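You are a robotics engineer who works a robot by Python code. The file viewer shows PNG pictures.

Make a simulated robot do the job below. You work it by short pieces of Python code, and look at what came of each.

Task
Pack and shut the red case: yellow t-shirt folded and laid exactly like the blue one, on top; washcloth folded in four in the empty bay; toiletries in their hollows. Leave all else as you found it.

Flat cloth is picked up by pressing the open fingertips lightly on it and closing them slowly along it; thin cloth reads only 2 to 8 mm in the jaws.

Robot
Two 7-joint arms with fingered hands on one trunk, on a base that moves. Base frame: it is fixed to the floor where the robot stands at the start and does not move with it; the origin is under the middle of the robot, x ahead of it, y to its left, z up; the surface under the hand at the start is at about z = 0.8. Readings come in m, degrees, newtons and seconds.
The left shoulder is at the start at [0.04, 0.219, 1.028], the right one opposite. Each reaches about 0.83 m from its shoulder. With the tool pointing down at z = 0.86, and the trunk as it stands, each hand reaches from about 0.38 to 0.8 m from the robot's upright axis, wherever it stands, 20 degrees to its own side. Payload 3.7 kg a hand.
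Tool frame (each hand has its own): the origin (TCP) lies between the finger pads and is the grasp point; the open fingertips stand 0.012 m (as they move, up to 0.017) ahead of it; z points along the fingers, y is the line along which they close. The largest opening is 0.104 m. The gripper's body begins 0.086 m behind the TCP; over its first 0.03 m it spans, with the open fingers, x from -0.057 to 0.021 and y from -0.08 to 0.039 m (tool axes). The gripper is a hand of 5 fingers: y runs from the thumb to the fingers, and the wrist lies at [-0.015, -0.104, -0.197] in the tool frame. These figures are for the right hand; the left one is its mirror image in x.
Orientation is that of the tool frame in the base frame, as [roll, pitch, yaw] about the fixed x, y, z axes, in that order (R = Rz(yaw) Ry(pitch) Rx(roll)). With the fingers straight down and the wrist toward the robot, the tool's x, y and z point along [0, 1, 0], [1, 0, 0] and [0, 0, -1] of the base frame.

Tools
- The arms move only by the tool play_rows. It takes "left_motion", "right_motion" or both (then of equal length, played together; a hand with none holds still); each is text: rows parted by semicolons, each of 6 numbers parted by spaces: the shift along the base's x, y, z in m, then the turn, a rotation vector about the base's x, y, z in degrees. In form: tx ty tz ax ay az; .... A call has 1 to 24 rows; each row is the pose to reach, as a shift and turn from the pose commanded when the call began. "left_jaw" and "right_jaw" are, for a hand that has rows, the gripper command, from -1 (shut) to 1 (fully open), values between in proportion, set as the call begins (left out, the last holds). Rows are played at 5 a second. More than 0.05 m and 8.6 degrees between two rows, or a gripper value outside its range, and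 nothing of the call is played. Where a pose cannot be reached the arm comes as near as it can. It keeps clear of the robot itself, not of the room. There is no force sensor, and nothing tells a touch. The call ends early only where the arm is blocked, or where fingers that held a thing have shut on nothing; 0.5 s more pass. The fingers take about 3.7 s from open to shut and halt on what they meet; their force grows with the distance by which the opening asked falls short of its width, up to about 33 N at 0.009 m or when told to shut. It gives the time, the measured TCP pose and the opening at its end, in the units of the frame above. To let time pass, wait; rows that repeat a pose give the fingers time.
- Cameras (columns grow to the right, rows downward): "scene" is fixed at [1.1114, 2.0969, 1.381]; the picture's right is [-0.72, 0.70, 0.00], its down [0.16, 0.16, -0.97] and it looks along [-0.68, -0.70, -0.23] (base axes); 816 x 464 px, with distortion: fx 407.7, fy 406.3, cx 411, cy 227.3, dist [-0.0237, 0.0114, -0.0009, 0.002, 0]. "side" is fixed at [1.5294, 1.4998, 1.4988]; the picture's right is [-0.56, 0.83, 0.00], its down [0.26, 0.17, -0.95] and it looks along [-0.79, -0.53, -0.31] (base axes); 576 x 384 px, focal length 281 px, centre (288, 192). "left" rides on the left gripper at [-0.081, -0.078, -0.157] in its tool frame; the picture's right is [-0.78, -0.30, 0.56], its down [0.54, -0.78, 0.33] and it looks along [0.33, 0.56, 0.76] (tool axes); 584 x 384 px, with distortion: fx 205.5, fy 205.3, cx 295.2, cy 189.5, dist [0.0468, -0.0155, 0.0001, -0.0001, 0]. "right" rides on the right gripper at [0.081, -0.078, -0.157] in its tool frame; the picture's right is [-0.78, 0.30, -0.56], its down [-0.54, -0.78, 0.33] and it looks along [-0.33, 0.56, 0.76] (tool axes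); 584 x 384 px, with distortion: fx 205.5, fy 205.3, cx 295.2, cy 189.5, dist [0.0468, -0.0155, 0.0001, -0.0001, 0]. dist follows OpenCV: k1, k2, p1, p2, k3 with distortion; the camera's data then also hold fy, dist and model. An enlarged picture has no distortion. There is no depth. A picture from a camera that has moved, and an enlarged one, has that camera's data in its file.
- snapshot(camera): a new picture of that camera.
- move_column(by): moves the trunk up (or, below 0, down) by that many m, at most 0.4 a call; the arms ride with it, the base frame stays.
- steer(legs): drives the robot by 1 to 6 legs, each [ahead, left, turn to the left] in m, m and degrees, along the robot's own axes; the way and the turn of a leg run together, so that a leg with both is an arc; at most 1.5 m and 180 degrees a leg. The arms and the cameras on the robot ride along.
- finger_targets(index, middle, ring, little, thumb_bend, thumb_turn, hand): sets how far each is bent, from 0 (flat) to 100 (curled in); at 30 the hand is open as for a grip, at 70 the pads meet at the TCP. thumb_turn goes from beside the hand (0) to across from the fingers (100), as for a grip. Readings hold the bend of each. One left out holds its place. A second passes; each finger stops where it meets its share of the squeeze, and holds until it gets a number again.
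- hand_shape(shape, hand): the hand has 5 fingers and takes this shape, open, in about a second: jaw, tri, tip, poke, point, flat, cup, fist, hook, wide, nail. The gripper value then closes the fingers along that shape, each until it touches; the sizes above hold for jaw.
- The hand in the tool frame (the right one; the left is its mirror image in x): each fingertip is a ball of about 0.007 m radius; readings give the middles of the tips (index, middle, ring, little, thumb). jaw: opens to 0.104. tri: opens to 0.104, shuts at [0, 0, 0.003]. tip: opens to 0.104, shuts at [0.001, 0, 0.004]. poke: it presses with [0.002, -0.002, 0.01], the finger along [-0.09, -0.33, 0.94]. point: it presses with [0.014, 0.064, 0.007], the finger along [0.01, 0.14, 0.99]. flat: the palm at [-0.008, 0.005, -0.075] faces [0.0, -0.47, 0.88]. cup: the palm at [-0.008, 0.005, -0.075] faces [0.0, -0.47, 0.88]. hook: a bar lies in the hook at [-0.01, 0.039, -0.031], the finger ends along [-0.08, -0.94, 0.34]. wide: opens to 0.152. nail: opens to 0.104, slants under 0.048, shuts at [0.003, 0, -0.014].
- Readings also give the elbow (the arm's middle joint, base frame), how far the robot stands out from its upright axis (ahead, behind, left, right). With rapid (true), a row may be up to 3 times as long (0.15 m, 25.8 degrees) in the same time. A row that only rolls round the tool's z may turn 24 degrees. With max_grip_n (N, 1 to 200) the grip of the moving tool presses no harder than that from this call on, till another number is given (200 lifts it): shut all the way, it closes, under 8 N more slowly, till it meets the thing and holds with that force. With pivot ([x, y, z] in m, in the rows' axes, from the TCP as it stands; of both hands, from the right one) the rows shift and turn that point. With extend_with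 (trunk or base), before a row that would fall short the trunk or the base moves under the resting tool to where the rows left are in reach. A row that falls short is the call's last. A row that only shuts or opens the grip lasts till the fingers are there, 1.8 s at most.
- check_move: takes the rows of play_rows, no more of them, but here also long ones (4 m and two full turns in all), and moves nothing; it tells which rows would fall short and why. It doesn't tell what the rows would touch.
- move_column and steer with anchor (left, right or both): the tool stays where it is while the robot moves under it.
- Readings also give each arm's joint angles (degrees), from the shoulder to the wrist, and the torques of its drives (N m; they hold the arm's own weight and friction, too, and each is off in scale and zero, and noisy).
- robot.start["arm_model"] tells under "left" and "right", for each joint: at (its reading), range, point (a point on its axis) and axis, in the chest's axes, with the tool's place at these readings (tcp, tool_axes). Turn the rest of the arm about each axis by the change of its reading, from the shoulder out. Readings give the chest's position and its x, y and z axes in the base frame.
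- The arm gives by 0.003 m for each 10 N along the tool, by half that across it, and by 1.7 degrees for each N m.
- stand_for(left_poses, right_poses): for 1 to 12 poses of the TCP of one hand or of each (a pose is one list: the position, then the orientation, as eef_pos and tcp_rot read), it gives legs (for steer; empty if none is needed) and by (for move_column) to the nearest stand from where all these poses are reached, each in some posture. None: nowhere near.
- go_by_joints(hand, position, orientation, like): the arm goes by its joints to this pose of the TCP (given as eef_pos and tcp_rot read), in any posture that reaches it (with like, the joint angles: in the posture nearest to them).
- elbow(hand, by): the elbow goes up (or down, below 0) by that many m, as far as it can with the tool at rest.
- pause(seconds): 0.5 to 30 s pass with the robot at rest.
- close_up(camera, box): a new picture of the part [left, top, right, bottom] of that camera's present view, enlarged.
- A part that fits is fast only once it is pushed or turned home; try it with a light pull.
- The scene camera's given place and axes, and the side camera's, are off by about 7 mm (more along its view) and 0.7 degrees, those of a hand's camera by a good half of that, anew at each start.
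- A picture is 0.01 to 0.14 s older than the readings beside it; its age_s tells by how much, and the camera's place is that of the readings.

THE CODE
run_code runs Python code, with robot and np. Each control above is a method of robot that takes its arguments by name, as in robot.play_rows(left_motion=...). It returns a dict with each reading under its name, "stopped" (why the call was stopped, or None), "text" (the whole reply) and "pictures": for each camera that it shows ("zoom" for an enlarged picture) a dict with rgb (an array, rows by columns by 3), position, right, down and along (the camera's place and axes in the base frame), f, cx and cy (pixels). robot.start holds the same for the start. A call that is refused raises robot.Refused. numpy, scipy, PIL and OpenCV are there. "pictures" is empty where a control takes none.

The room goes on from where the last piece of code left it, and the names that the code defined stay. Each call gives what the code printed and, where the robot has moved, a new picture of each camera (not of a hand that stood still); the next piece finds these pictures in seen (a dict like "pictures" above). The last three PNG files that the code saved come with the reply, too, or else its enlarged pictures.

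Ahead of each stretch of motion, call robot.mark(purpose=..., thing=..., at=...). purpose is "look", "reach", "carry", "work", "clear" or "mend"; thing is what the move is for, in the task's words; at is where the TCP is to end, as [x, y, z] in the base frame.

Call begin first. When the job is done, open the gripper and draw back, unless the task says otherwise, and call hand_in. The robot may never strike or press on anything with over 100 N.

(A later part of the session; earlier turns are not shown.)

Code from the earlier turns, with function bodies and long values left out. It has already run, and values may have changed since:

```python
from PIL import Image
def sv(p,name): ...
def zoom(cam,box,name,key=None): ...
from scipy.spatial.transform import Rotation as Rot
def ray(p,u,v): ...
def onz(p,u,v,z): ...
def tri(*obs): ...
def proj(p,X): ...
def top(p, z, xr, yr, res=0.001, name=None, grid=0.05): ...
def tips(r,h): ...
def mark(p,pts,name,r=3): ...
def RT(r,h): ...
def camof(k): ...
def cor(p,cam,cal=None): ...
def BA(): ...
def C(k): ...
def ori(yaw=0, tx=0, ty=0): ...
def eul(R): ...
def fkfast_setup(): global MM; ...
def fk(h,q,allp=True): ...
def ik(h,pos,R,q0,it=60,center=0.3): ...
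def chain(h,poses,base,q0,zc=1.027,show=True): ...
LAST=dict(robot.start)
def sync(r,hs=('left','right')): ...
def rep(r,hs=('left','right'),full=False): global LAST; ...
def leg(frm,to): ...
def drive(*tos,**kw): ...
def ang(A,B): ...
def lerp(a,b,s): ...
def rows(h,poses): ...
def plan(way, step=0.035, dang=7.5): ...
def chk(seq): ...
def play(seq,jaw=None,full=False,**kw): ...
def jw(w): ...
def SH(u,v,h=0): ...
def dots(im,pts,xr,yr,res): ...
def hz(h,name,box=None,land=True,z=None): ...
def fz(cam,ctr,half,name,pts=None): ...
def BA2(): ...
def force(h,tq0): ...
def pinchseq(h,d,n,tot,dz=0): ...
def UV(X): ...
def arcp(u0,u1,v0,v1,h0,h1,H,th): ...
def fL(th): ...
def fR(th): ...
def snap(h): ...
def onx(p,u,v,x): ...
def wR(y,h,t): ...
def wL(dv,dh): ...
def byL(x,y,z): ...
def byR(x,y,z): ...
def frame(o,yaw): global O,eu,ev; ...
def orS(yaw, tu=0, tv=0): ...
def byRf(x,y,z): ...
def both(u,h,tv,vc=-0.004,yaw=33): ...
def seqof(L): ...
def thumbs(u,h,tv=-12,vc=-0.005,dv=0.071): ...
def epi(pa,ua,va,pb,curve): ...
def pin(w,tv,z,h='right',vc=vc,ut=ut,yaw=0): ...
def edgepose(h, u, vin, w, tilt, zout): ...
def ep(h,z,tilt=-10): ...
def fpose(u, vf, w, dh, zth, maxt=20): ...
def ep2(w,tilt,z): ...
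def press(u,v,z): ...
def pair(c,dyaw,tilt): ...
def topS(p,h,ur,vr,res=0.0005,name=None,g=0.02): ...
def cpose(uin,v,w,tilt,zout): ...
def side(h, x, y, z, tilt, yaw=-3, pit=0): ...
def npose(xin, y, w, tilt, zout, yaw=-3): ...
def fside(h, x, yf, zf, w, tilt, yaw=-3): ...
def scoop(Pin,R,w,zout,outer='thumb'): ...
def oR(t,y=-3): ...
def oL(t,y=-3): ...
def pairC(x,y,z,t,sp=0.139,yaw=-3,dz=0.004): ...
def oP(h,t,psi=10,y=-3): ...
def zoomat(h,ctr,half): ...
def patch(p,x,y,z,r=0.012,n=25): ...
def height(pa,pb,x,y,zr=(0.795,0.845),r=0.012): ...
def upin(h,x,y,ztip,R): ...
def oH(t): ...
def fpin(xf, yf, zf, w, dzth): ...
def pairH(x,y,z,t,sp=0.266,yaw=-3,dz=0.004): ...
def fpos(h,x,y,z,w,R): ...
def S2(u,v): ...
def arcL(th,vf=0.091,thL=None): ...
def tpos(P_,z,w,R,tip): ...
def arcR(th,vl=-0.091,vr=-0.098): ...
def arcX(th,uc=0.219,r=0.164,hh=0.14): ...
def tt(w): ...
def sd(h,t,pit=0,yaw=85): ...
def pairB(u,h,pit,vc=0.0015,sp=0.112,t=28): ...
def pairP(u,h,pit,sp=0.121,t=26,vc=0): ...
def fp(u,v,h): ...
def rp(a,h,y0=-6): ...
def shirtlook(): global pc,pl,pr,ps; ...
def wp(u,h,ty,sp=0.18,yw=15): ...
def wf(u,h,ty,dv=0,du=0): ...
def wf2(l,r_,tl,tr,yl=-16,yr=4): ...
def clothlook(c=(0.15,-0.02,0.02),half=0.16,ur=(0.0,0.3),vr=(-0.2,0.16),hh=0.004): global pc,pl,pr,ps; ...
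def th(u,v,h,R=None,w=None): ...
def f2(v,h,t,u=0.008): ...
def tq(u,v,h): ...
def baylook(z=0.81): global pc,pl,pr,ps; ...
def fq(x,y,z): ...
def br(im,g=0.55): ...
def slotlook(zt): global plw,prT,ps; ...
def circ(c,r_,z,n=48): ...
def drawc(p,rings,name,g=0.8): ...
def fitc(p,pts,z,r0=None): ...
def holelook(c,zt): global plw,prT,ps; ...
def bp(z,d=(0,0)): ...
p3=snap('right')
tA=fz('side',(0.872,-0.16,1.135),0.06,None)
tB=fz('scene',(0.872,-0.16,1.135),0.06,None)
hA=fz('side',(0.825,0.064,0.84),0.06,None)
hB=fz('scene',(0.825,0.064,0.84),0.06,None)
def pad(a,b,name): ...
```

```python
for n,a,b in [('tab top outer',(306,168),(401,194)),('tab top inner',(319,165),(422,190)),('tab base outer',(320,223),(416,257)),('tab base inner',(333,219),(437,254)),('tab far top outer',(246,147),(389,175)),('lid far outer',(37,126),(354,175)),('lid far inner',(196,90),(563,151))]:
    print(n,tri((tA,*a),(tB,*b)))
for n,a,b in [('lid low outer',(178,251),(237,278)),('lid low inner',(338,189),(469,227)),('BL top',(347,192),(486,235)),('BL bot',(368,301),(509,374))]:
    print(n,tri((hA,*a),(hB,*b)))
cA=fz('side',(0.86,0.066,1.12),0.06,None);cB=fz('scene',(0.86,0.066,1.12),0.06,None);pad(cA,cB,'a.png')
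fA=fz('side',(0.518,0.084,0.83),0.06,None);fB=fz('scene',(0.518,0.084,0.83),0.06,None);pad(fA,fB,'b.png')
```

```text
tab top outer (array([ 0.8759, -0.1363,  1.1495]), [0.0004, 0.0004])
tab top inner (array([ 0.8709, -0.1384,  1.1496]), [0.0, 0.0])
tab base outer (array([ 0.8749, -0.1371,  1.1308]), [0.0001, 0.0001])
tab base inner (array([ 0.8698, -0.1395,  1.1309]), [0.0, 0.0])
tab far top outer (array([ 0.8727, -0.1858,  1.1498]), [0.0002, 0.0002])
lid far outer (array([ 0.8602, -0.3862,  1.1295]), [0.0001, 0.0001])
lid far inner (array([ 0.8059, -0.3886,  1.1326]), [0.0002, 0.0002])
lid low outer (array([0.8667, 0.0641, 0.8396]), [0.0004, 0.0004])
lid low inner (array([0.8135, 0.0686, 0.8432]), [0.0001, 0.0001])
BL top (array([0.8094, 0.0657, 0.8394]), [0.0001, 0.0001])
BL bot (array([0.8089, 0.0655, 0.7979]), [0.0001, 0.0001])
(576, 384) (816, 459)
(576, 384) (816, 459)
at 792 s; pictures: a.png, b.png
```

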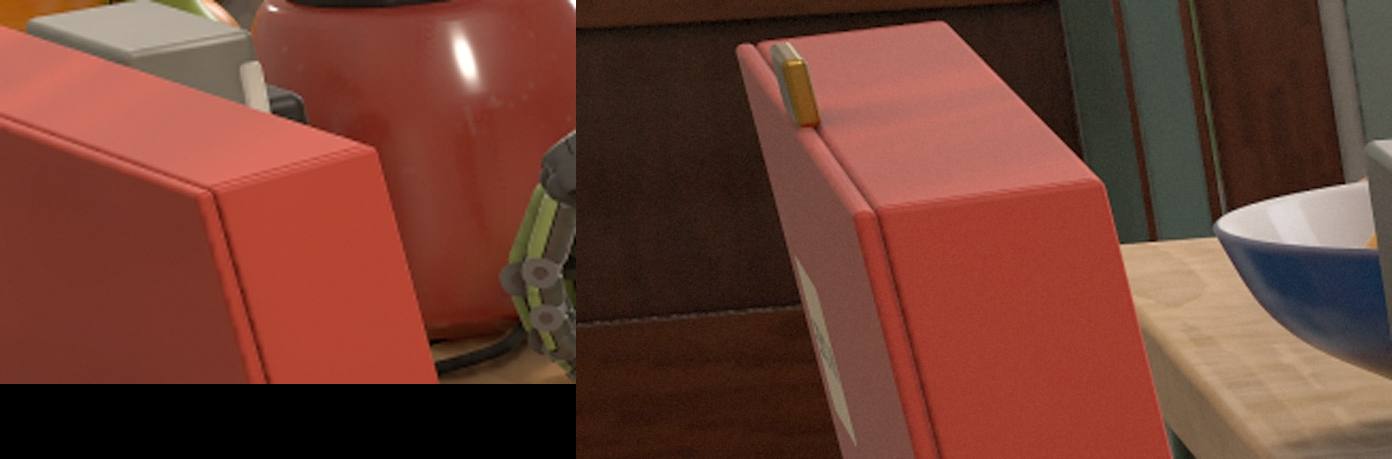

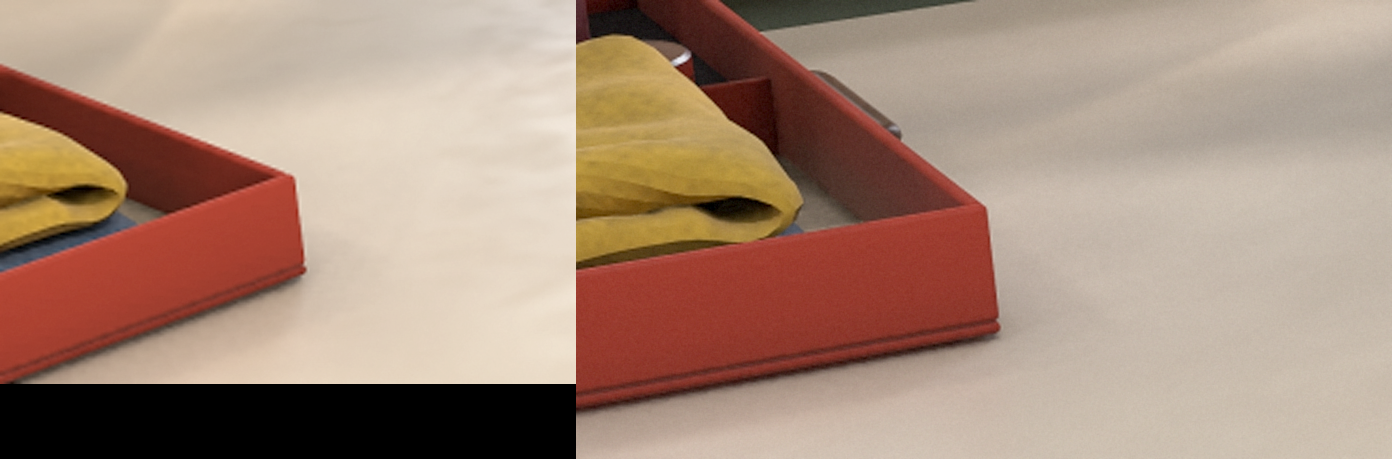

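```python
HG=np.array([0.799,-0.158,0.8397]);CY=-3.6
Rc=Rot.from_euler('z',CY,degrees=True).as_matrix()
def lidax(th):
    t=np.radians(th);return Rc@np.array([-np.cos(t),0,np.sin(t)]),Rc@np.array([np.sin(t),0,np.cos(t)]),Rc@np.array([0,1.,0])
def lidR(th,phi,tw=0):
    u,n,a=lidax(th)
    R=Rc@ori(0,0,(th-90)-phi)
    return Rot.from_rotvec(np.radians(tw)*np.array([0,0,1.])).as_matrix()@R
def lidpose(th,phi,ut,nt,w,lat=0.007,tw=0):
    # thumb tip centre at (ut,nt) in lid coordinates
    u,n,a=lidax(th);R=lidR(th,phi,tw)
    T=HG+ut*u+nt*n+lat*a
    return (T-R@np.array([0,-(w+0.0145)/2,0.003]),R)
def lidco(P,th):
    u,n,a=lidax(th);D=np.asarray(P)-HG;return np.stack([D@u,D@n,D@a],-1)
q0=np.array(LAST['right_joint angles'])
for base,zc in [((0.0955,0.022,15),1.21),((0.0955,0.022,8),1.22)]:
  for tws in (0,30):
    print(base,zc,tws)
    ps=[lidpose(th,np.interp(th,[0,60,94],[-42,-10,8]),0.306,0.028,0.026,tw=np.interp(th,[0,60],[tws,0])) for th in (94,80,65,50,35,20,10,0)]
    o=chain('right',ps,base,q0,zc)
```

```text
(0.0955, 0.022, 15) 1.21 0
  right [ 0.87 -0.16  1.15] err 0.000 0.0 marg 40 [ 94.  35. -68.  49.  56. -75.  30.] elb [ 0.5  -0.27  1.24]
  right [ 0.79 -0.15  1.15] err 0.000 0.0 marg 36 [ 95.  52. -76.  86.  55. -78.  51.] elb [ 0.46 -0.36  1.23]
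  right [ 0.71 -0.15  1.14] err 0.000 0.0 marg 31 [ 97.  63. -83. 113.  48. -81.  69.] elb [ 0.42 -0.4   1.23]
  right [ 0.64 -0.14  1.1 ] err 0.000 0.0 marg 9 [ 95.  70. -89. 134.  34. -86.  84.] elb [ 0.39 -0.43  1.22]
  right [ 0.58 -0.14  1.05] err 0.033 5.1 marg 0 [ 82.  71. -95. 144.   9. -95.  97.] elb [ 0.39 -0.43  1.19]
  right [ 0.54 -0.13  0.99] err 0.039 6.3 marg 0 [  34.   66.  -77.  144.  -29. -100.   93.] elb [ 0.35 -0.43  1.09]
  right [ 0.52 -0.13  0.94] err 0.000 0.0 marg 1 [ -1.  56. -55. 143. -53. -88.  89.] elb [ 0.27 -0.43  1.02]
  right [ 0.51 -0.13  0.88] err 0.000 0.0 marg 13 [-16.  48. -47. 131. -69. -78.  96.] elb [ 0.21 -0.41  0.99]
(0.0955, 0.022, 15) 1.21 30
  right [ 0.87 -0.16  1.15] err 0.000 0.0 marg 40 [ 94.  35. -68.  49.  56. -75.  30.] elb [ 0.5  -0.27  1.24]
  right [ 0.79 -0.15  1.15] err 0.000 0.0 marg 36 [ 95.  52. -76.  86.  55. -78.  51.] elb [ 0.46 -0.36  1.23]
  right [ 0.71 -0.15  1.14] err 0.000 0.0 marg 31 [ 97.  63. -83. 113.  48. -81.  69.] elb [ 0.42 -0.4   1.23]
  right [ 0.64 -0.14  1.1 ] err 0.000 0.0 marg 9 [ 92.  73. -85. 135.  35. -79.  79.] elb [ 0.38 -0.44  1.22]
  right [ 0.58 -0.13  1.05] err 0.037 4.9 marg 0 [ 76.  82. -89. 144.   8. -73.  89.] elb [ 0.33 -0.47  1.19]
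  right [ 0.54 -0.13  0.99] err 0.040 5.2 marg 0 [ 50.  85. -95. 144. -33. -67. 104.] elb [ 0.31 -0.48  1.18]
  right [ 0.52 -0.13  0.94] err 0.000 0.0 marg 3 [ 33.  82. -93. 141. -58. -66. 115.] elb [ 0.31 -0.47  1.15]
  right [ 0.5  -0.13  0.88] err 0.000 0.0 marg 15 [ 21.  76. -90. 128. -76. -65. 127.] elb [ 0.3  -0.47  1.12]
(0.0955, 0.022, 8) 1.22 0
  right [ 0.87 -0.16  1.15] err 0.000 0.0 marg 32 [ 95.  21. -67.  35.  56. -70.  24.] elb [ 0.48 -0.24  1.25]
  right [ 0.79 -0.15  1.15] err 0.000 0.0 marg 39 [ 93.  40. -75.  78.  53. -75.  49.] elb [ 0.45 -0.34  1.24]
  right [ 0.71 -0.15  1.14] err 0.000 0.0 marg 36 [ 95.  52. -82. 107.  46. -78.  68.] elb [ 0.41 -0.4   1.24]
  right [ 0.64 -0.14  1.1 ] err 0.000 0.0 marg 15 [ 93.  59. -90. 129.  32. -83.  84.] elb [ 0.38 -0.43  1.23]
  right [ 0.58 -0.14  1.05] err 0.000 0.0 marg 0 [ 81.  61. -96. 143.   8. -93.  96.] elb [ 0.37 -0.43  1.19]
  right [ 0.54 -0.13  0.99] err 0.004 0.5 marg 0 [ 40.  58. -80. 144. -28. -95.  90.] elb [ 0.32 -0.43  1.08]
  right [ 0.52 -0.13  0.94] err 0.000 0.0 marg 6 [ 11.  53. -65. 138. -50. -85.  88.] elb [ 0.25 -0.42  1.02]
  right [ 0.51 -0.13  0.88] err 0.000 0.0 marg 17 [ -3.  47. -58. 126. -66. -76.  95.] elb [ 0.2  -0.41  0.99]
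(0.0955, 0.022, 8) 1.22 30
  right [ 0.87 -0.16  1.15] err 0.000 0.0 marg 32 [ 95.  21. -67.  35.  56. -70.  24.] elb [ 0.48 -0.24  1.25]
  right [ 0.79 -0.15  1.15] err 0.000 0.0 marg 39 [ 93.  40. -75.  78.  53. -75.  49.] elb [ 0.45 -0.34  1.24]
  right [ 0.71 -0.15  1.14] err 0.000 0.0 marg 36 [ 95.  52. -82. 107.  46. -78.  68.] elb [ 0.41 -0.4   1.24]
  right [ 0.64 -0.14  1.1 ] err 0.000 0.0 marg 14 [ 90.  62. -86. 129.  33. -77.  79.] elb [ 0.37 -0.44  1.22]
  right [ 0.58 -0.13  1.05] err 0.000 0.0 marg 0 [ 75.  71. -89. 143.   8. -72.  87.] elb [ 0.33 -0.46  1.19]
  right [ 0.54 -0.13  0.99] err 0.000 0.0 marg 0 [ 51.  75. -92. 144. -29. -63.  98.] elb [ 0.29 -0.48  1.16]
  right [ 0.52 -0.13  0.94] err 0.000 0.0 marg 7 [ 35.  74. -90. 136. -54. -58. 110.] elb [ 0.27 -0.48  1.13]
  right [ 0.5  -0.13  0.88] err 0.000 0.0 marg 19 [ 24.  70. -87. 124. -75. -56. 125.] elb [ 0.26 -0.47  1.1 ]
at 792 s; pictures: none, as the robot has not moved
```

```python
q0=np.array(LAST['left_joint angles'])
for base,zc in [((0.0955,0.022,-22.9),1.157),((0.0955,0.022,-22.9),1.23),((0.0955,0.022,-35),1.22)]:
  for tws in (-15,-30):
    print(base,zc,tws)
    ps=[lidpose(th,np.interp(th,[0,60,94],[-42,-10,12]),0.306,0.028,0.026,tw=tws) for th in (94,80,65,50,35,20,10,0)]
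    o=chain('left',ps,base,q0,zc)
```

```text
(0.0955, 0.022, -22.9) 1.157 -15
  left [ 0.87 -0.16  1.15] err 0.030 0.9 marg 18 [103.   2. -79.  21.  65. -64.  25.] elb [0.5  0.08 1.23]
  left [ 0.79 -0.16  1.15] err 0.000 0.0 marg 38 [105.  15. -84.  56.  61. -71.  48.] elb [0.52 0.15 1.24]
  left [ 0.71 -0.15  1.14] err 0.000 0.0 marg 39 [108.  25. -91.  86.  55. -76.  70.] elb [0.52 0.2  1.25]
  left [ 0.64 -0.15  1.1 ] err 0.000 0.0 marg 33 [ 111.   26. -100.  108.   46.  -81.   92.] elb [0.52 0.21 1.26]
  left [ 0.58 -0.14  1.05] err 0.000 0.0 marg 21 [ 113.   20. -111.  123.   36.  -91.  114.] elb [0.52 0.18 1.27]
  left [ 0.54 -0.14  0.99] err 0.000 0.0 marg 10 [ 108.    8. -124.  128.   26. -104.  133.] elb [0.51 0.11 1.25]
  left [ 0.52 -0.14  0.94] err 0.000 0.0 marg 0 [  97.    2. -129.  125.   16. -115.  137.] elb [0.51 0.08 1.18]
  left [ 0.5  -0.14  0.88] err 0.000 0.0 marg 25 [ 25.  18. -77. 118. -55. -89.  75.] elb [0.38 0.23 0.88]
(0.0955, 0.022, -22.9) 1.157 -30
  left [ 0.86 -0.16  1.15] err 0.034 0.8 marg 17 [102.   4. -75.  20.  74. -62.   5.] elb [0.51 0.09 1.23]
  left [ 0.79 -0.16  1.15] err 0.000 0.0 marg 41 [103.  19. -80.  56.  69. -64.  30.] elb [0.53 0.17 1.23]
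  left [ 0.71 -0.15  1.14] err 0.000 0.0 marg 48 [103.  29. -84.  87.  58. -66.  54.] elb [0.53 0.23 1.22]
  left [ 0.64 -0.15  1.1 ] err 0.000 0.0 marg 33 [101.  34. -88. 110.  44. -71.  74.] elb [0.53 0.25 1.21]
  left [ 0.58 -0.14  1.05] err 0.000 0.0 marg 17 [ 96.  33. -95. 126.  24. -81.  92.] elb [0.53 0.25 1.19]
  left [ 0.53 -0.14  0.99] err 0.000 0.0 marg 11 [ 77.  30. -97. 133.  -3. -92.  93.] elb [0.53 0.23 1.09]
  left [ 0.51 -0.14  0.94] err 0.000 0.0 marg 13 [ 50.  30. -86. 130. -27. -87.  80.] elb [0.48 0.25 0.97]
  left [ 0.5  -0.14  0.88] err 0.000 0.0 marg 20 [ 31.  29. -80. 123. -47. -76.  80.] elb [0.41 0.28 0.91]
(0.0955, 0.022, -22.9) 1.23 -15
  left [ 0.87 -0.16  1.15] err 0.015 0.3 marg 17 [ 97.   1. -83.  19.  67. -58.  26.] elb [0.5  0.07 1.27]
  left [ 0.79 -0.16  1.15] err 0.000 0.0 marg 41 [ 99.  19. -88.  63.  56. -66.  55.] elb [0.53 0.17 1.28]
  left [ 0.71 -0.15  1.14] err 0.000 0.0 marg 41 [100.  26. -93.  91.  46. -74.  76.] elb [0.53 0.21 1.28]
  left [ 0.64 -0.15  1.1 ] err 0.000 0.0 marg 32 [ 100.   27. -100.  110.   35.  -83.   96.] elb [0.53 0.21 1.28]
  left [ 0.58 -0.14  1.05] err 0.000 0.0 marg 19 [  97.   21. -111.  121.   21.  -95.  113.] elb [0.53 0.18 1.26]
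  left [ 0.54 -0.14  0.99] err 0.000 0.0 marg 8 [  64.   20.  -99.  121.  -14. -107.   97.] elb [0.51 0.19 1.1 ]
  left [ 0.52 -0.14  0.94] err 0.000 0.0 marg 28 [ 23.  17. -71. 116. -51. -85.  74.] elb [0.36 0.23 0.95]
  left [ 0.5  -0.14  0.88] err 0.000 0.0 marg 38 [ 12.  15. -68. 106. -66. -74.  82.] elb [0.31 0.24 0.93]
(0.0955, 0.022, -22.9) 1.23 -30
  left [ 0.86 -0.16  1.15] err 0.019 0.2 marg 17 [ 97.   4. -80.  19.  79. -55.   5.] elb [0.51 0.09 1.27]
  left [ 0.79 -0.16  1.15] err 0.000 0.0 marg 45 [ 97.  22. -85.  63.  65. -57.  37.] elb [0.53 0.18 1.27]
  left [ 0.71 -0.15  1.14] err 0.000 0.0 marg 52 [ 96.  31. -87.  92.  50. -62.  60.] elb [0.53 0.23 1.26]
  left [ 0.64 -0.15  1.1 ] err 0.000 0.0 marg 31 [ 92.  35. -90. 112.  32. -70.  79.] elb [0.53 0.25 1.24]
  left [ 0.58 -0.14  1.05] err 0.000 0.0 marg 19 [ 81.  33. -94. 125.   9. -81.  90.] elb [0.53 0.25 1.18]
  left [ 0.53 -0.14  0.99] err 0.000 0.0 marg 17 [ 56.  31. -91. 126. -20. -85.  86.] elb [0.49 0.25 1.07]
  left [ 0.51 -0.14  0.94] err 0.000 0.0 marg 23 [ 37.  30. -85. 121. -39. -77.  84.] elb [0.43 0.27 1.  ]
  left [ 0.5  -0.14  0.88] err 0.000 0.0 marg 32 [ 24.  28. -81. 111. -57. -69.  91.] elb [0.38 0.28 0.97]
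(0.0955, 0.022, -35) 1.22 -15
  left [ 0.87 -0.16  1.15] err 0.000 0.0 marg 43 [ 96.  26. -77.  46.  56. -68.  37.] elb [0.56 0.11 1.26]
  left [ 0.79 -0.16  1.15] err 0.000 0.0 marg 40 [ 98.  38. -83.  79.  52. -75.  59.] elb [0.57 0.18 1.26]
  left [ 0.71 -0.15  1.14] err 0.000 0.0 marg 34 [102.  43. -92. 103.  46. -81.  79.] elb [0.57 0.21 1.27]
  left [ 0.64 -0.15  1.1 ] err 0.000 0.0 marg 23 [ 106.   42. -104.  121.   37.  -88.  100.] elb [0.57 0.2  1.28]
  left [ 0.58 -0.14  1.05] err 0.000 0.0 marg 13 [ 106.   31. -119.  131.   26. -101.  122.] elb [0.56 0.15 1.29]
  left [ 0.54 -0.14  0.99] err 0.001 0.3 marg 0 [  97.   16. -132.  130.   18. -115.  140.] elb [0.55 0.06 1.25]
  left [ 0.52 -0.14  0.94] err 0.000 0.0 marg 19 [ 20.  26. -68. 124. -52. -95.  75.] elb [0.42 0.22 0.95]
  left [ 0.5  -0.14  0.88] err 0.000 0.0 marg 30 [  2.  20. -57. 114. -70. -78.  81.] elb [0.33 0.24 0.92]
(0.0955, 0.022, -35) 1.22 -30
  left [ 0.86 -0.16  1.15] err 0.000 0.0 marg 41 [ 95.  28. -74.  44.  66. -63.  18.] elb [0.57 0.12 1.25]
  left [ 0.79 -0.16  1.15] err 0.000 0.0 marg 48 [ 94.  42. -78.  79.  59. -66.  41.] elb [0.57 0.2  1.24]
  left [ 0.71 -0.15  1.14] err 0.000 0.0 marg 40 [ 94.  49. -81. 104.  48. -70.  61.] elb [0.57 0.23 1.24]
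  left [ 0.64 -0.15  1.1 ] err 0.000 0.0 marg 21 [ 91.  51. -87. 123.  32. -77.  80.] elb [0.57 0.25 1.22]
  left [ 0.58 -0.14  1.05] err 0.000 0.0 marg 9 [ 81.  48. -94. 135.  10. -88.  92.] elb [0.57 0.23 1.18]
  left [ 0.53 -0.14  0.99] err 0.000 0.0 marg 8 [ 49.  43. -84. 135. -23. -92.  85.] elb [0.52 0.23 1.06]
  left [ 0.51 -0.14  0.94] err 0.000 0.0 marg 14 [ 25.  38. -73. 129. -44. -82.  81.] elb [0.45 0.26 0.99]
  left [ 0.5  -0.14  0.88] err 0.000 0.0 marg 25 [ 12.  35. -68. 119. -61. -72.  88.] elb [0.4  0.28 0.96]
at 792 s; pictures: none, as the robot has not moved
```

```python
q0=np.array(LAST['right_joint angles'])
PH=lambda th:float(np.interp(th,[0,60,94],[-42,-10,8]))
o=chain('right',[lidpose(th,PH(th),0.306,0.028,0.026) for th in (94,80,65,58)],(0.0955,0.022,12),q0,1.217)
for base in [(-0.06,0.06,8),(-0.08,0.08,0),(-0.04,0.10,0)]:
    print(base)
    o2=chain('right',[lidpose(th,PH(th),0.306,0.028,0.026) for th in (58,45,35,20,10,0)],base,o[-1][0],1.217)
print('left park')
ql=np.array(LAST['left_joint angles'])
for P,yw in [((0.50,0.26,1.06),-30),((0.52,0.28,1.04),-45),((0.55,0.30,1.04),-55)]:
    chain('left',[((0.66,0.0,0.99),ori(-15)),(P,ori(yw))],(0.0955,0.022,12),ql,1.217)
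```

```text
right [ 0.87 -0.16  1.15] err 0.000 0.0 marg 42 [ 94.  29. -68.  44.  56. -73.  28.] elb [ 0.49 -0.26  1.25]
  right [ 0.79 -0.15  1.15] err 0.000 0.0 marg 38 [ 94.  47. -75.  83.  54. -77.  50.] elb [ 0.45 -0.35  1.24]
  right [ 0.71 -0.15  1.14] err 0.000 0.0 marg 33 [ 96.  59. -82. 111.  47. -79.  69.] elb [ 0.41 -0.4   1.24]
  right [ 0.68 -0.14  1.12] err 0.000 0.0 marg 22 [ 97.  62. -87. 121.  41. -81.  77.] elb [ 0.4  -0.42  1.24]
(-0.06, 0.06, 8)
  right [ 0.68 -0.14  1.12] err 0.000 0.0 marg 56 [ 94.  44. -86.  78.  46. -58.  56.] elb [ 0.28 -0.32  1.23]
  right [ 0.62 -0.14  1.09] err 0.000 0.0 marg 44 [ 86.  54. -86. 100.  29. -62.  72.] elb [ 0.25 -0.37  1.21]
  right [ 0.58 -0.14  1.05] err 0.000 0.0 marg 33 [ 78.  58. -85. 111.  15. -65.  83.] elb [ 0.23 -0.38  1.18]
  right [ 0.54 -0.13  0.99] err 0.000 0.0 marg 25 [ 62.  60. -85. 118. -10. -69.  96.] elb [ 0.2  -0.39  1.14]
  right [ 0.52 -0.13  0.94] err 0.000 0.0 marg 28 [ 48.  58. -82. 116. -28. -71. 103.] elb [ 0.19 -0.39  1.1 ]
  right [ 0.51 -0.13  0.88] err 0.000 0.0 marg 36 [ 35.  53. -78. 108. -44. -70. 110.] elb [ 0.17 -0.38  1.05]
(-0.08, 0.08, 0)
  right [ 0.68 -0.14  1.12] err 0.000 0.0 marg 51 [ 93.  29. -85.  59.  52. -51.  46.] elb [ 0.25 -0.28  1.24]
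  right [ 0.62 -0.14  1.09] err 0.000 0.0 marg 58 [ 87.  41. -85.  86.  32. -55.  66.] elb [ 0.21 -0.33  1.2 ]
  right [ 0.58 -0.14  1.05] err 0.000 0.0 marg 45 [ 78.  47. -84.  99.  17. -57.  77.] elb [ 0.19 -0.36  1.17]
  right [ 0.54 -0.13  0.99] err 0.000 0.0 marg 36 [ 63.  50. -83. 107.  -8. -60.  91.] elb [ 0.16 -0.37  1.12]
  right [ 0.52 -0.13  0.94] err 0.000 0.0 marg 38 [ 51.  49. -81. 106. -26. -60.  99.] elb [ 0.14 -0.37  1.08]
  right [ 0.51 -0.13  0.88] err 0.000 0.0 marg 45 [ 40.  45. -77.  99. -43. -59. 108.] elb [ 0.12 -0.35  1.04]
(-0.04, 0.1, 0)
  right [ 0.68 -0.14  1.12] err 0.000 0.0 marg 60 [ 93.  38. -86.  74.  49. -54.  51.] elb [ 0.26 -0.3   1.23]
  right [ 0.62 -0.14  1.09] err 0.000 0.0 marg 47 [ 86.  49. -85.  97.  31. -57.  68.] elb [ 0.23 -0.35  1.2 ]
  right [ 0.58 -0.14  1.05] err 0.000 0.0 marg 35 [ 77.  54. -84. 108.  16. -60.  79.] elb [ 0.2  -0.37  1.18]
  right [ 0.54 -0.13  0.99] err 0.000 0.0 marg 28 [ 61.  57. -83. 116. -10. -62.  93.] elb [ 0.17 -0.38  1.13]
  right [ 0.52 -0.13  0.94] err 0.000 0.0 marg 30 [ 48.  56. -81. 114. -28. -63. 101.] elb [ 0.15 -0.37  1.09]
  right [ 0.51 -0.13  0.88] err 0.000 0.0 marg 37 [ 36.  52. -78. 106. -46. -62. 109.] elb [ 0.13 -0.36  1.05]
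left park
  left [0.66 0.   0.99] err 0.000 0.0 marg 22 [ 84.  -0. -87.  73.  55. -66.  52.] elb [0.4  0.29 1.19]
  left [0.5  0.26 1.06] err 0.000 0.0 marg 23 [ 88.  58. -80. 121.  80. -63.  23.] elb [0.22 0.54 1.22]
  left [0.66 0.   0.99] err 0.000 0.0 marg 22 [ 84.  -0. -87.  73.  55. -66.  52.] elb [0.4  0.29 1.19]
  left [0.52 0.28 1.04] err 0.000 0.0 marg 34 [ 86.  58. -81. 110.  94. -59.  -6.] elb [0.22 0.53 1.21]
  left [0.66 0.   0.99] err 0.000 0.0 marg 22 [ 84.  -0. -87.  73.  55. -66.  52.] elb [0.4  0.29 1.19]
  left [0.55 0.3  1.04] err 0.000 0.0 marg 47 [ 84.  53. -78.  96. 104. -64. -28.] elb [0.24 0.52 1.2 ]
at 792 s; pictures: none, as the robot has not moved
```

```python
robot.mark(purpose='reach',thing='lid of the red case',at=[0.865,-0.155,1.15])
r=robot.move_column(by=0.06);sync(r);rep(r)
r=drive((0.0955,0.022,12))
print(r['left_elbow'],r['right_elbow'])
```

```text
t 793.5 stopped None base [0.0955, 0.0218, -22.9] chest [0.0987, 0.0195, 1.2161]
  left [ 0.5381 -0.3102  0.9891] d [0. 0. 0.] da 0.0 w 0.0448 q [82, 1, -84, 78, 50, -70, 53] tq [16.49, -3.13, 8.0, 1.42, -0.49, 0.43, -0.08]
  right [ 0.6297 -0.2805  1.2491] d [0. 0. 0.] da 0.0 w 0.0224 q [100, 19, -61, 73, 64, -89, 34] tq [16.98, -0.7, 6.95, 0.96, -0.07, 0.38, -0.09]
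legs [[-0.0, 0.0002, 34.9]]
t 795.4 stopped None base [0.0964, 0.0264, 13.0] chest [0.0993, 0.0231, 1.2161]
  left [0.6487 0.0111 0.9899] d [0. 0. 0.] da 0.0 w 0.0448 q [82, 1, -84, 78, 50, -70, 53] tq [15.94, -3.26, 7.71, 1.66, -0.54, 0.58, -0.06]
  right [0.706  0.0888 1.2508] d [0. 0. 0.] da 0.0 w 0.0224 q [100, 19, -60, 73, 64, -89, 34] tq [16.21, -0.11, 6.9, 0.79, -0.16, 0.55, -0.15]
[0.395, 0.3019, 1.1721] [0.4939, -0.2039, 1.2771]
at 795 s; pictures: scene, right, left, side
```

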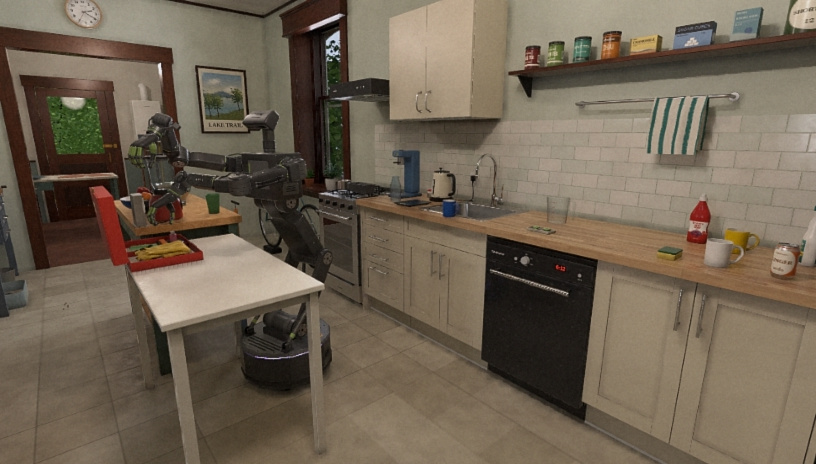

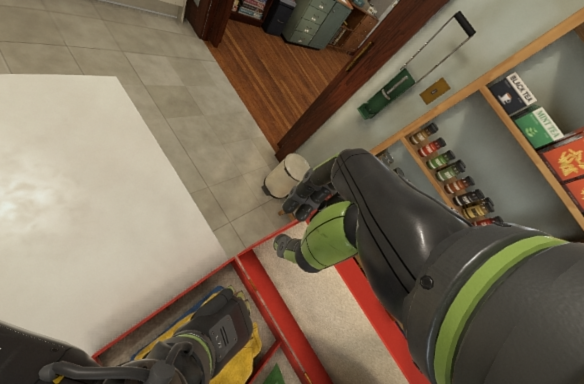

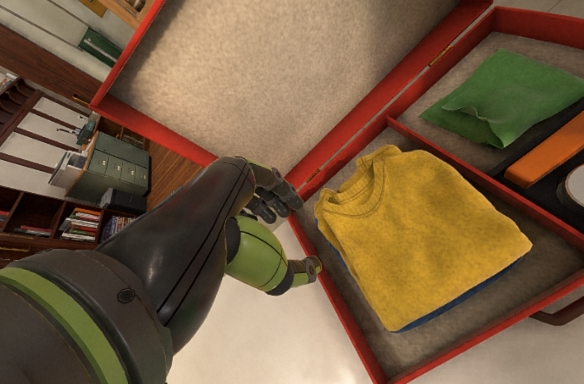

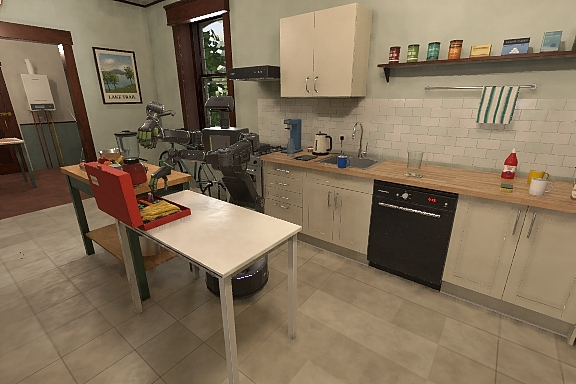

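```python
pl=seen['left'];Image.fromarray(pl['rgb']).resize((1168,768),Image.LANCZOS).save('c.png')
PH=lambda th:float(np.interp(th,[0,60,94.2],[-42,-12,3]))
W=0.028
pre=lidpose(94.2,3,0.306+0.035,0.027,W)
mid=(pre[0]+np.array([-0.02,0.02,0.035]),pre[1])
print(pre[0],mid[0])
seq=plan({'right':[mid,pre],'left':[((0.555,0.27,1.03),ori(-50)),((0.55,0.30,1.04),ori(-55))]},step=[0.035,0.02])
r=chk(seq)
r=chk(plan({'right':[mid,pre,lidpose(94.2,3,0.306,0.027,W)],'left':[((0.555,0.27,1.03),ori(-50)),((0.55,0.30,1.04),ori(-55)),((0.55,0.30,1.04),ori(-55))]}))
```

```text
[ 0.8725 -0.1556  1.1804] [ 0.8525 -0.1356  1.2154]
every row is in reach
left fingertips at the last pose, as now bent (base frame): [[0.562, 0.271, 1.036], [0.576, 0.281, 1.036], [0.59, 0.289, 1.04], [0.603, 0.297, 1.052], [0.532, 0.325, 1.037]]
right fingertips at the last pose, as now bent (base frame): [[0.891, -0.152, 1.176], [0.889, -0.169, 1.176], [0.89, -0.185, 1.18], [0.891, -0.201, 1.192], [0.854, -0.156, 1.178]]
every row is in reach
left fingertips at the last pose, as now bent (base frame): [[0.562, 0.271, 1.036], [0.576, 0.281, 1.036], [0.59, 0.289, 1.04], [0.603, 0.297, 1.052], [0.532, 0.325, 1.037]]
right fingertips at the last pose, as now bent (base frame): [[0.888, -0.152, 1.141], [0.887, -0.169, 1.141], [0.887, -0.185, 1.145], [0.888, -0.201, 1.157], [0.852, -0.156, 1.143]]
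at 795 s; pictures: scene, side, c.png
```

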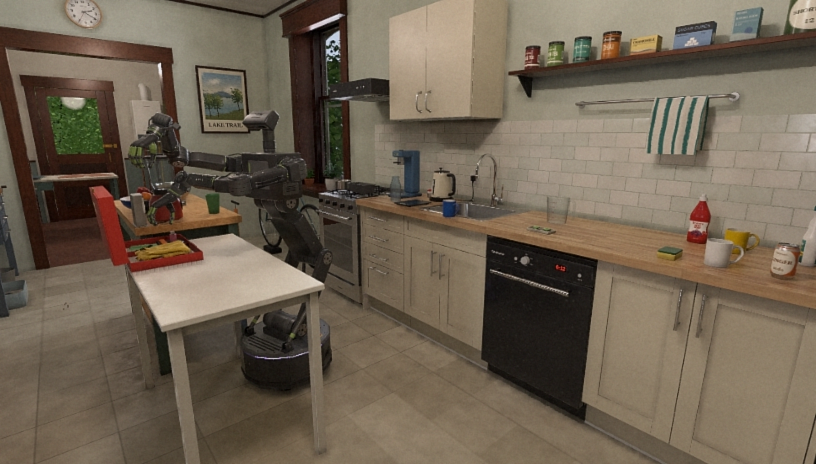

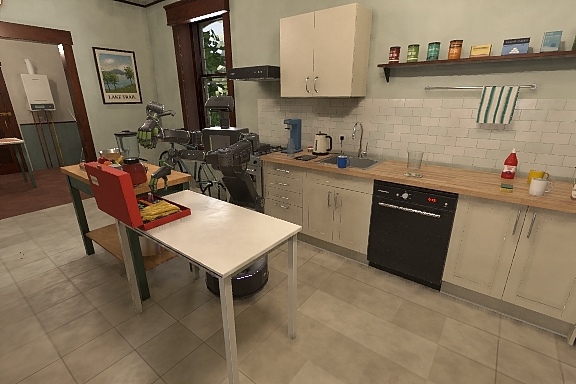

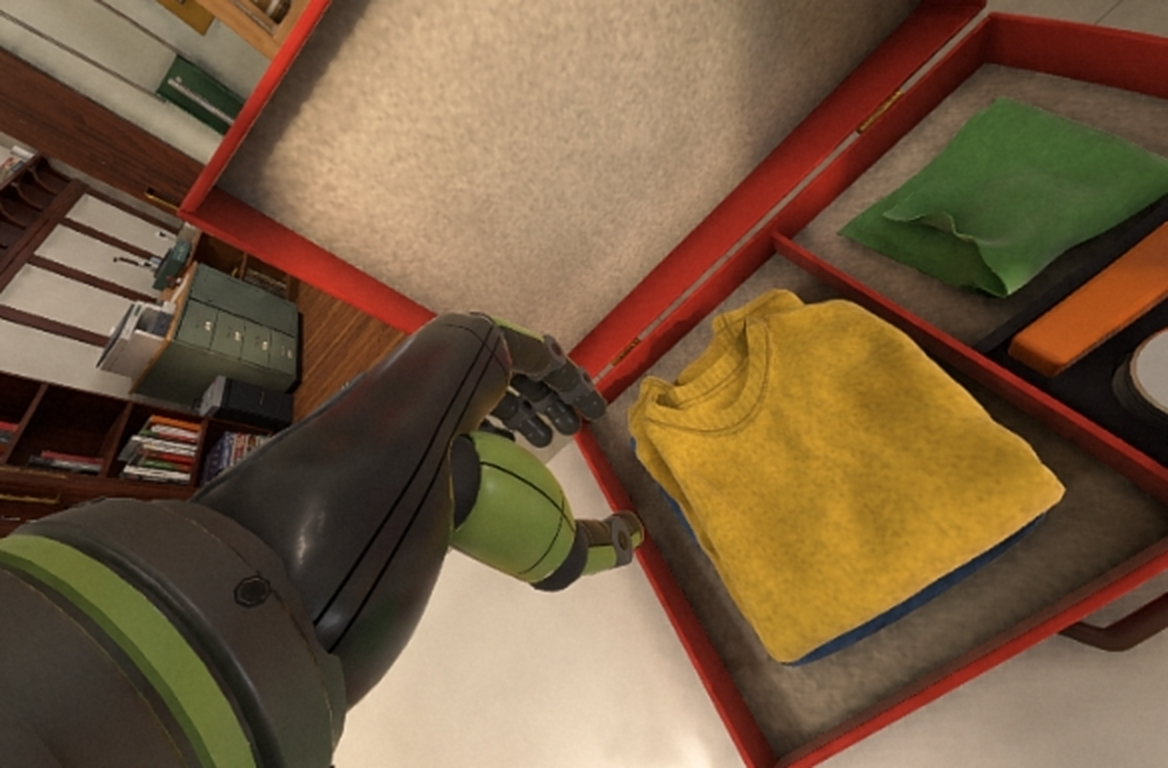

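```python
robot.mark(purpose='reach',thing='lid of the red case (its tab)',at=lidpose(94.2,3,0.306,0.027,W)[0].round(3).tolist())
r=play(seq,jaw={'right':jw(W)},full=True,max_grip_n=15)
print(lidco(tips(LAST,'right'),94.2).round(4))
T=tips(LAST,'right')
tA=fz('side',(0.872,-0.16,1.165),0.08,'a.png',pts=T);tB=fz('scene',(0.872,-0.16,1.165),0.08,'b.png',pts=T)
```

```text
t 798.6 stopped None base [0.0964, 0.0264, 13.0] chest [0.0991, 0.0235, 1.2168]
  right [ 0.8744 -0.1556  1.1809] d [1.9 0.  0.5] da 0.1 w 0.0289 q [102, 18, -63, 17, 55, -75, 13] tq [19.24, -1.35, 2.54, 3.09, 0.21, 0.51, -0.12]
    bend [59.0, 59.0, 59.0, 59.0, 58.0, 100.0] tips [[0.0054, 0.0205, 0.0047], [-0.0113, 0.0213, 0.0036], [-0.027, 0.0217, 0.0001], [-0.043, 0.0236, -0.0118], [-0.0004, -0.0221, 0.0028]] elbow [0.4909, -0.195, 1.2919]
  left [0.5502 0.299  1.0399] d [ 0.2 -1.  -0.1] da 0.3 w 0.0448 q [78, 51, -70, 96, 100, -68, -26] tq [14.38, -0.63, 7.99, 1.55, 0.27, 0.78, 0.02]
    bend [52.0, 52.0, 52.0, 53.0, 53.0, 100.0] tips [[-0.0066, 0.0305, 0.0039], [0.0109, 0.0304, 0.0038], [0.027, 0.0313, 0.0002], [0.042, 0.0315, -0.0119], [0.0005, -0.0313, 0.0025]] elbow [0.2399, 0.52, 1.181]
[[ 0.3422  0.0706  0.0125]
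 [ 0.3433  0.0713 -0.0042]
 [ 0.3469  0.0715 -0.0199]
 [ 0.3589  0.0728 -0.0359]
 [ 0.3418  0.028   0.0068]]
at 799 s; pictures: scene, right, left, side, a.png, b.png
```

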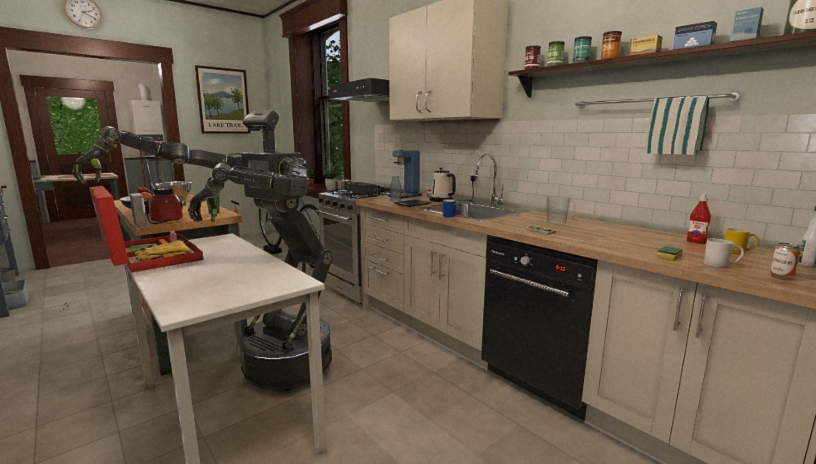

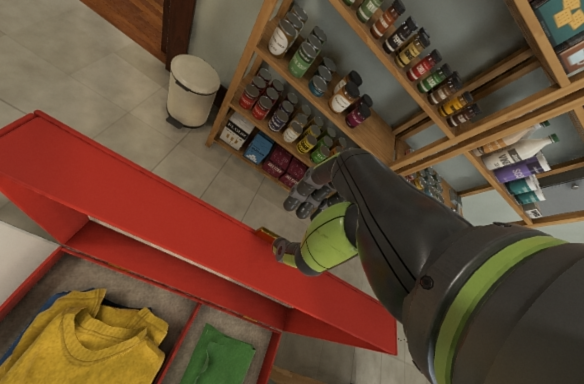

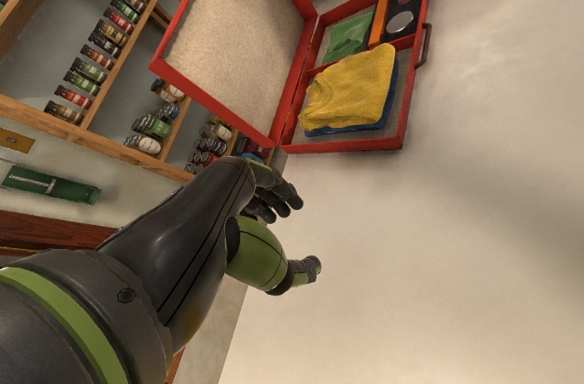

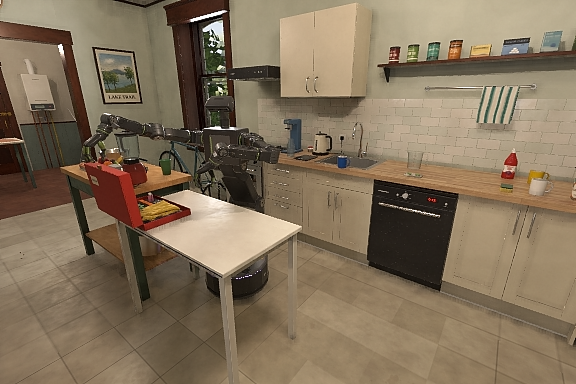

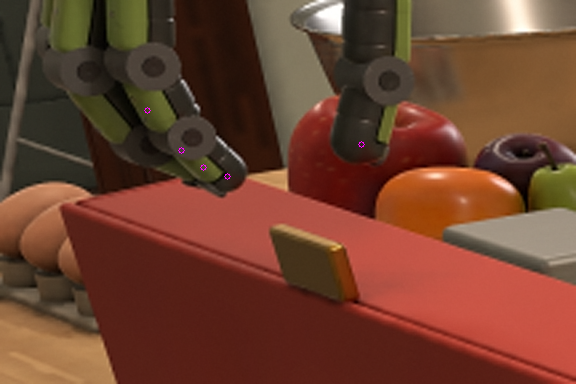

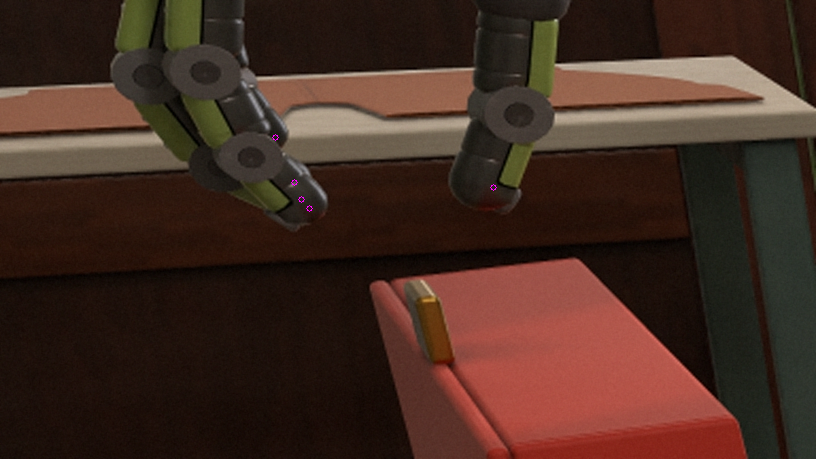

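```python
UT=0.304
ps=[lidpose(94.2,3,UT,0.024,W)]+[lidpose(th,PH(th),UT,0.022,W) for th in (93,91.5,90,88,86,84)]
r=play(plan({'right':ps[:1]},step=0.012))
print(lidco(tips(LAST,'right'),94.2).round(4))
robot.mark(purpose='work',thing='lid of the red case',at=lidpose(0,PH(0),UT,0.03,W)[0].round(3).tolist())
r=play({'right':ps[1:]},full=True)
T=tips(LAST,'right')
tA=fz('side',T[4],0.08,'a.png',pts=T);tB=fz('scene',T[4],0.08,'b.png',pts=T)
hB=fz('scene',(0.825,0.064,0.84),0.06,'c.png',pts=[(0.8094,0.0657,0.8394),(0.8089,0.0655,0.7979)])
```

```text
t 800.4 stopped None base [0.0964, 0.0264, 13.0] chest [0.0991, 0.0231, 1.2168]
  right [ 0.8666 -0.1563  1.1436] d [-0.2 -1.  -0.1] da 0.2 w 0.0289 q [95, 26, -63, 36, 54, -77, 22] tq [17.78, -0.33, 4.28, 2.73, 0.15, 0.52, -0.02]
[[ 0.3044  0.0657  0.0113]
 [ 0.3056  0.0663 -0.0054]
 [ 0.3091  0.0665 -0.0211]
 [ 0.3211  0.0677 -0.0371]
 [ 0.304   0.023   0.0056]]
t 802.2 stopped None base [0.0964, 0.0264, 13.0] chest [0.0988, 0.0229, 1.2163]
  right [ 0.8101 -0.1537  1.149 ] d [-0.4 -2.  -0. ] da 0.3 w 0.0292 q [89, 42, -64, 72, 53, -82, 40] tq [15.78, -0.8, 6.65, 1.39, -0.06, 0.32, -0.05]
    bend [59.0, 59.0, 59.0, 59.0, 58.0, 100.0] tips [[0.0054, 0.0205, 0.0047], [-0.0113, 0.0213, 0.0036], [-0.027, 0.0217, 0.0001], [-0.043, 0.0236, -0.0118], [-0.0004, -0.0221, 0.0028]] elbow [0.4678, -0.3209, 1.2231]
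at 802 s; pictures: scene, right, side, a.png, b.png, c.png
```

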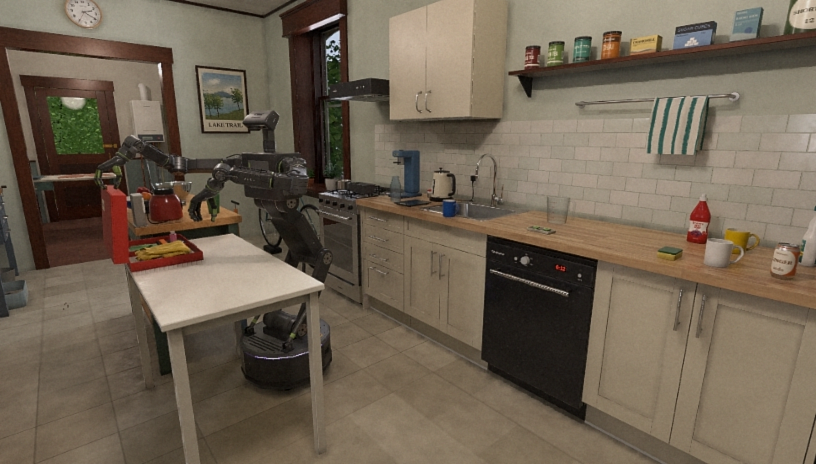

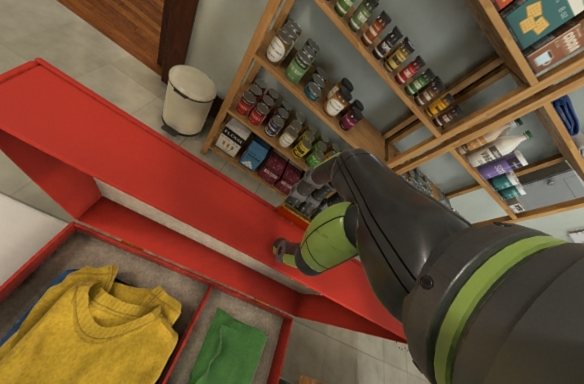

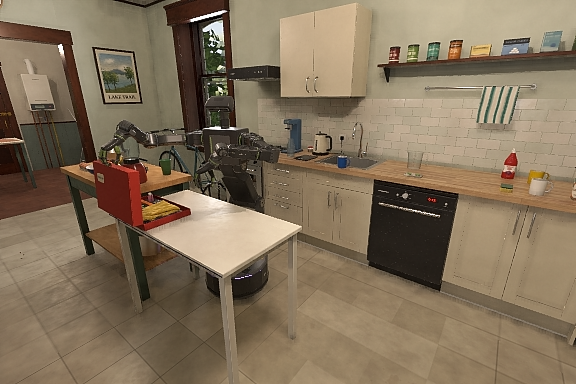

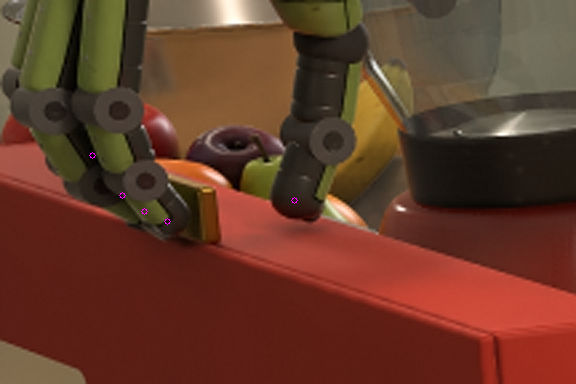

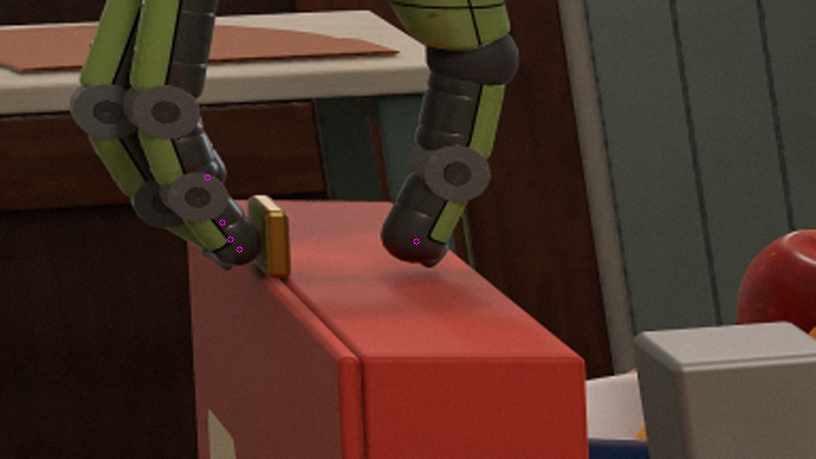

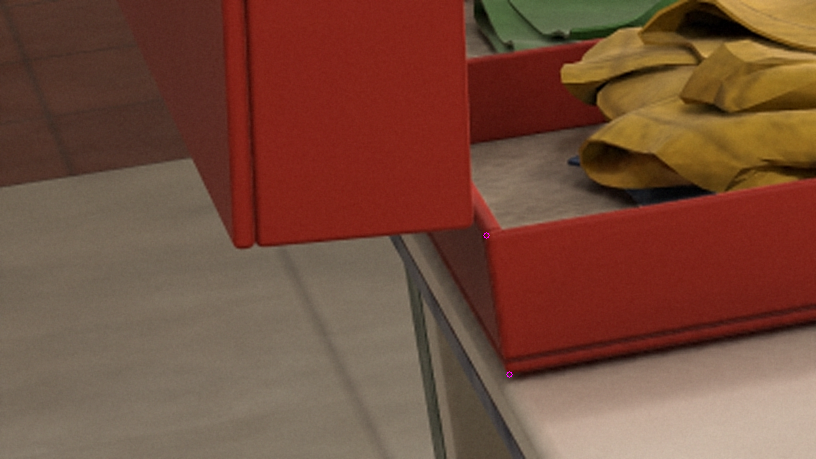

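```python
W=0.022
ths=[82,80,77.5,75,72.5,70,67,64,61,58.5,57]
ps=[lidpose(th,PH(th),UT,0.026,W) for th in ths]
r=play({'right':ps},jaw={'right':jw(W)},full=True)
T=tips(LAST,'right');print(lidco(T,57).round(4))
tA=fz('side',T[4],0.08,'a.png',pts=T);tB=fz('scene',T[4],0.08,'b.png',pts=T)
hB=fz('scene',(0.825,0.064,0.84),0.06,'c.png',pts=[(0.8094,0.0657,0.8394),(0.8089,0.0655,0.7979)])
```

```text
t 805.6 stopped None base [0.0964, 0.0264, 13.0] chest [0.0975, 0.0225, 1.2156]
  right [ 0.6722 -0.1445  1.1181] d [ 0.1 -1.5  0.4] da 0.2 w 0.0219 q [78, 62, -64, 123, 39, -88, 70] tq [10.83, 0.88, 7.44, -0.24, -0.68, 0.29, -0.12]
    bend [62.0, 62.0, 62.0, 61.0, 62.0, 100.0] tips [[0.0055, 0.0177, 0.0034], [-0.011, 0.0184, 0.0043], [-0.0272, 0.0183, -0.0003], [-0.043, 0.0203, -0.0116], [0.0001, -0.0192, 0.003]] elbow [0.4009, -0.4119, 1.1911]
[[ 0.2954  0.0612  0.0109]
 [ 0.2944  0.0616 -0.0056]
 [ 0.2989  0.0626 -0.0217]
 [ 0.3095  0.0671 -0.0375]
 [ 0.3045  0.0254  0.0057]]
at 806 s; pictures: scene, right, side, a.png, b.png, c.png
```

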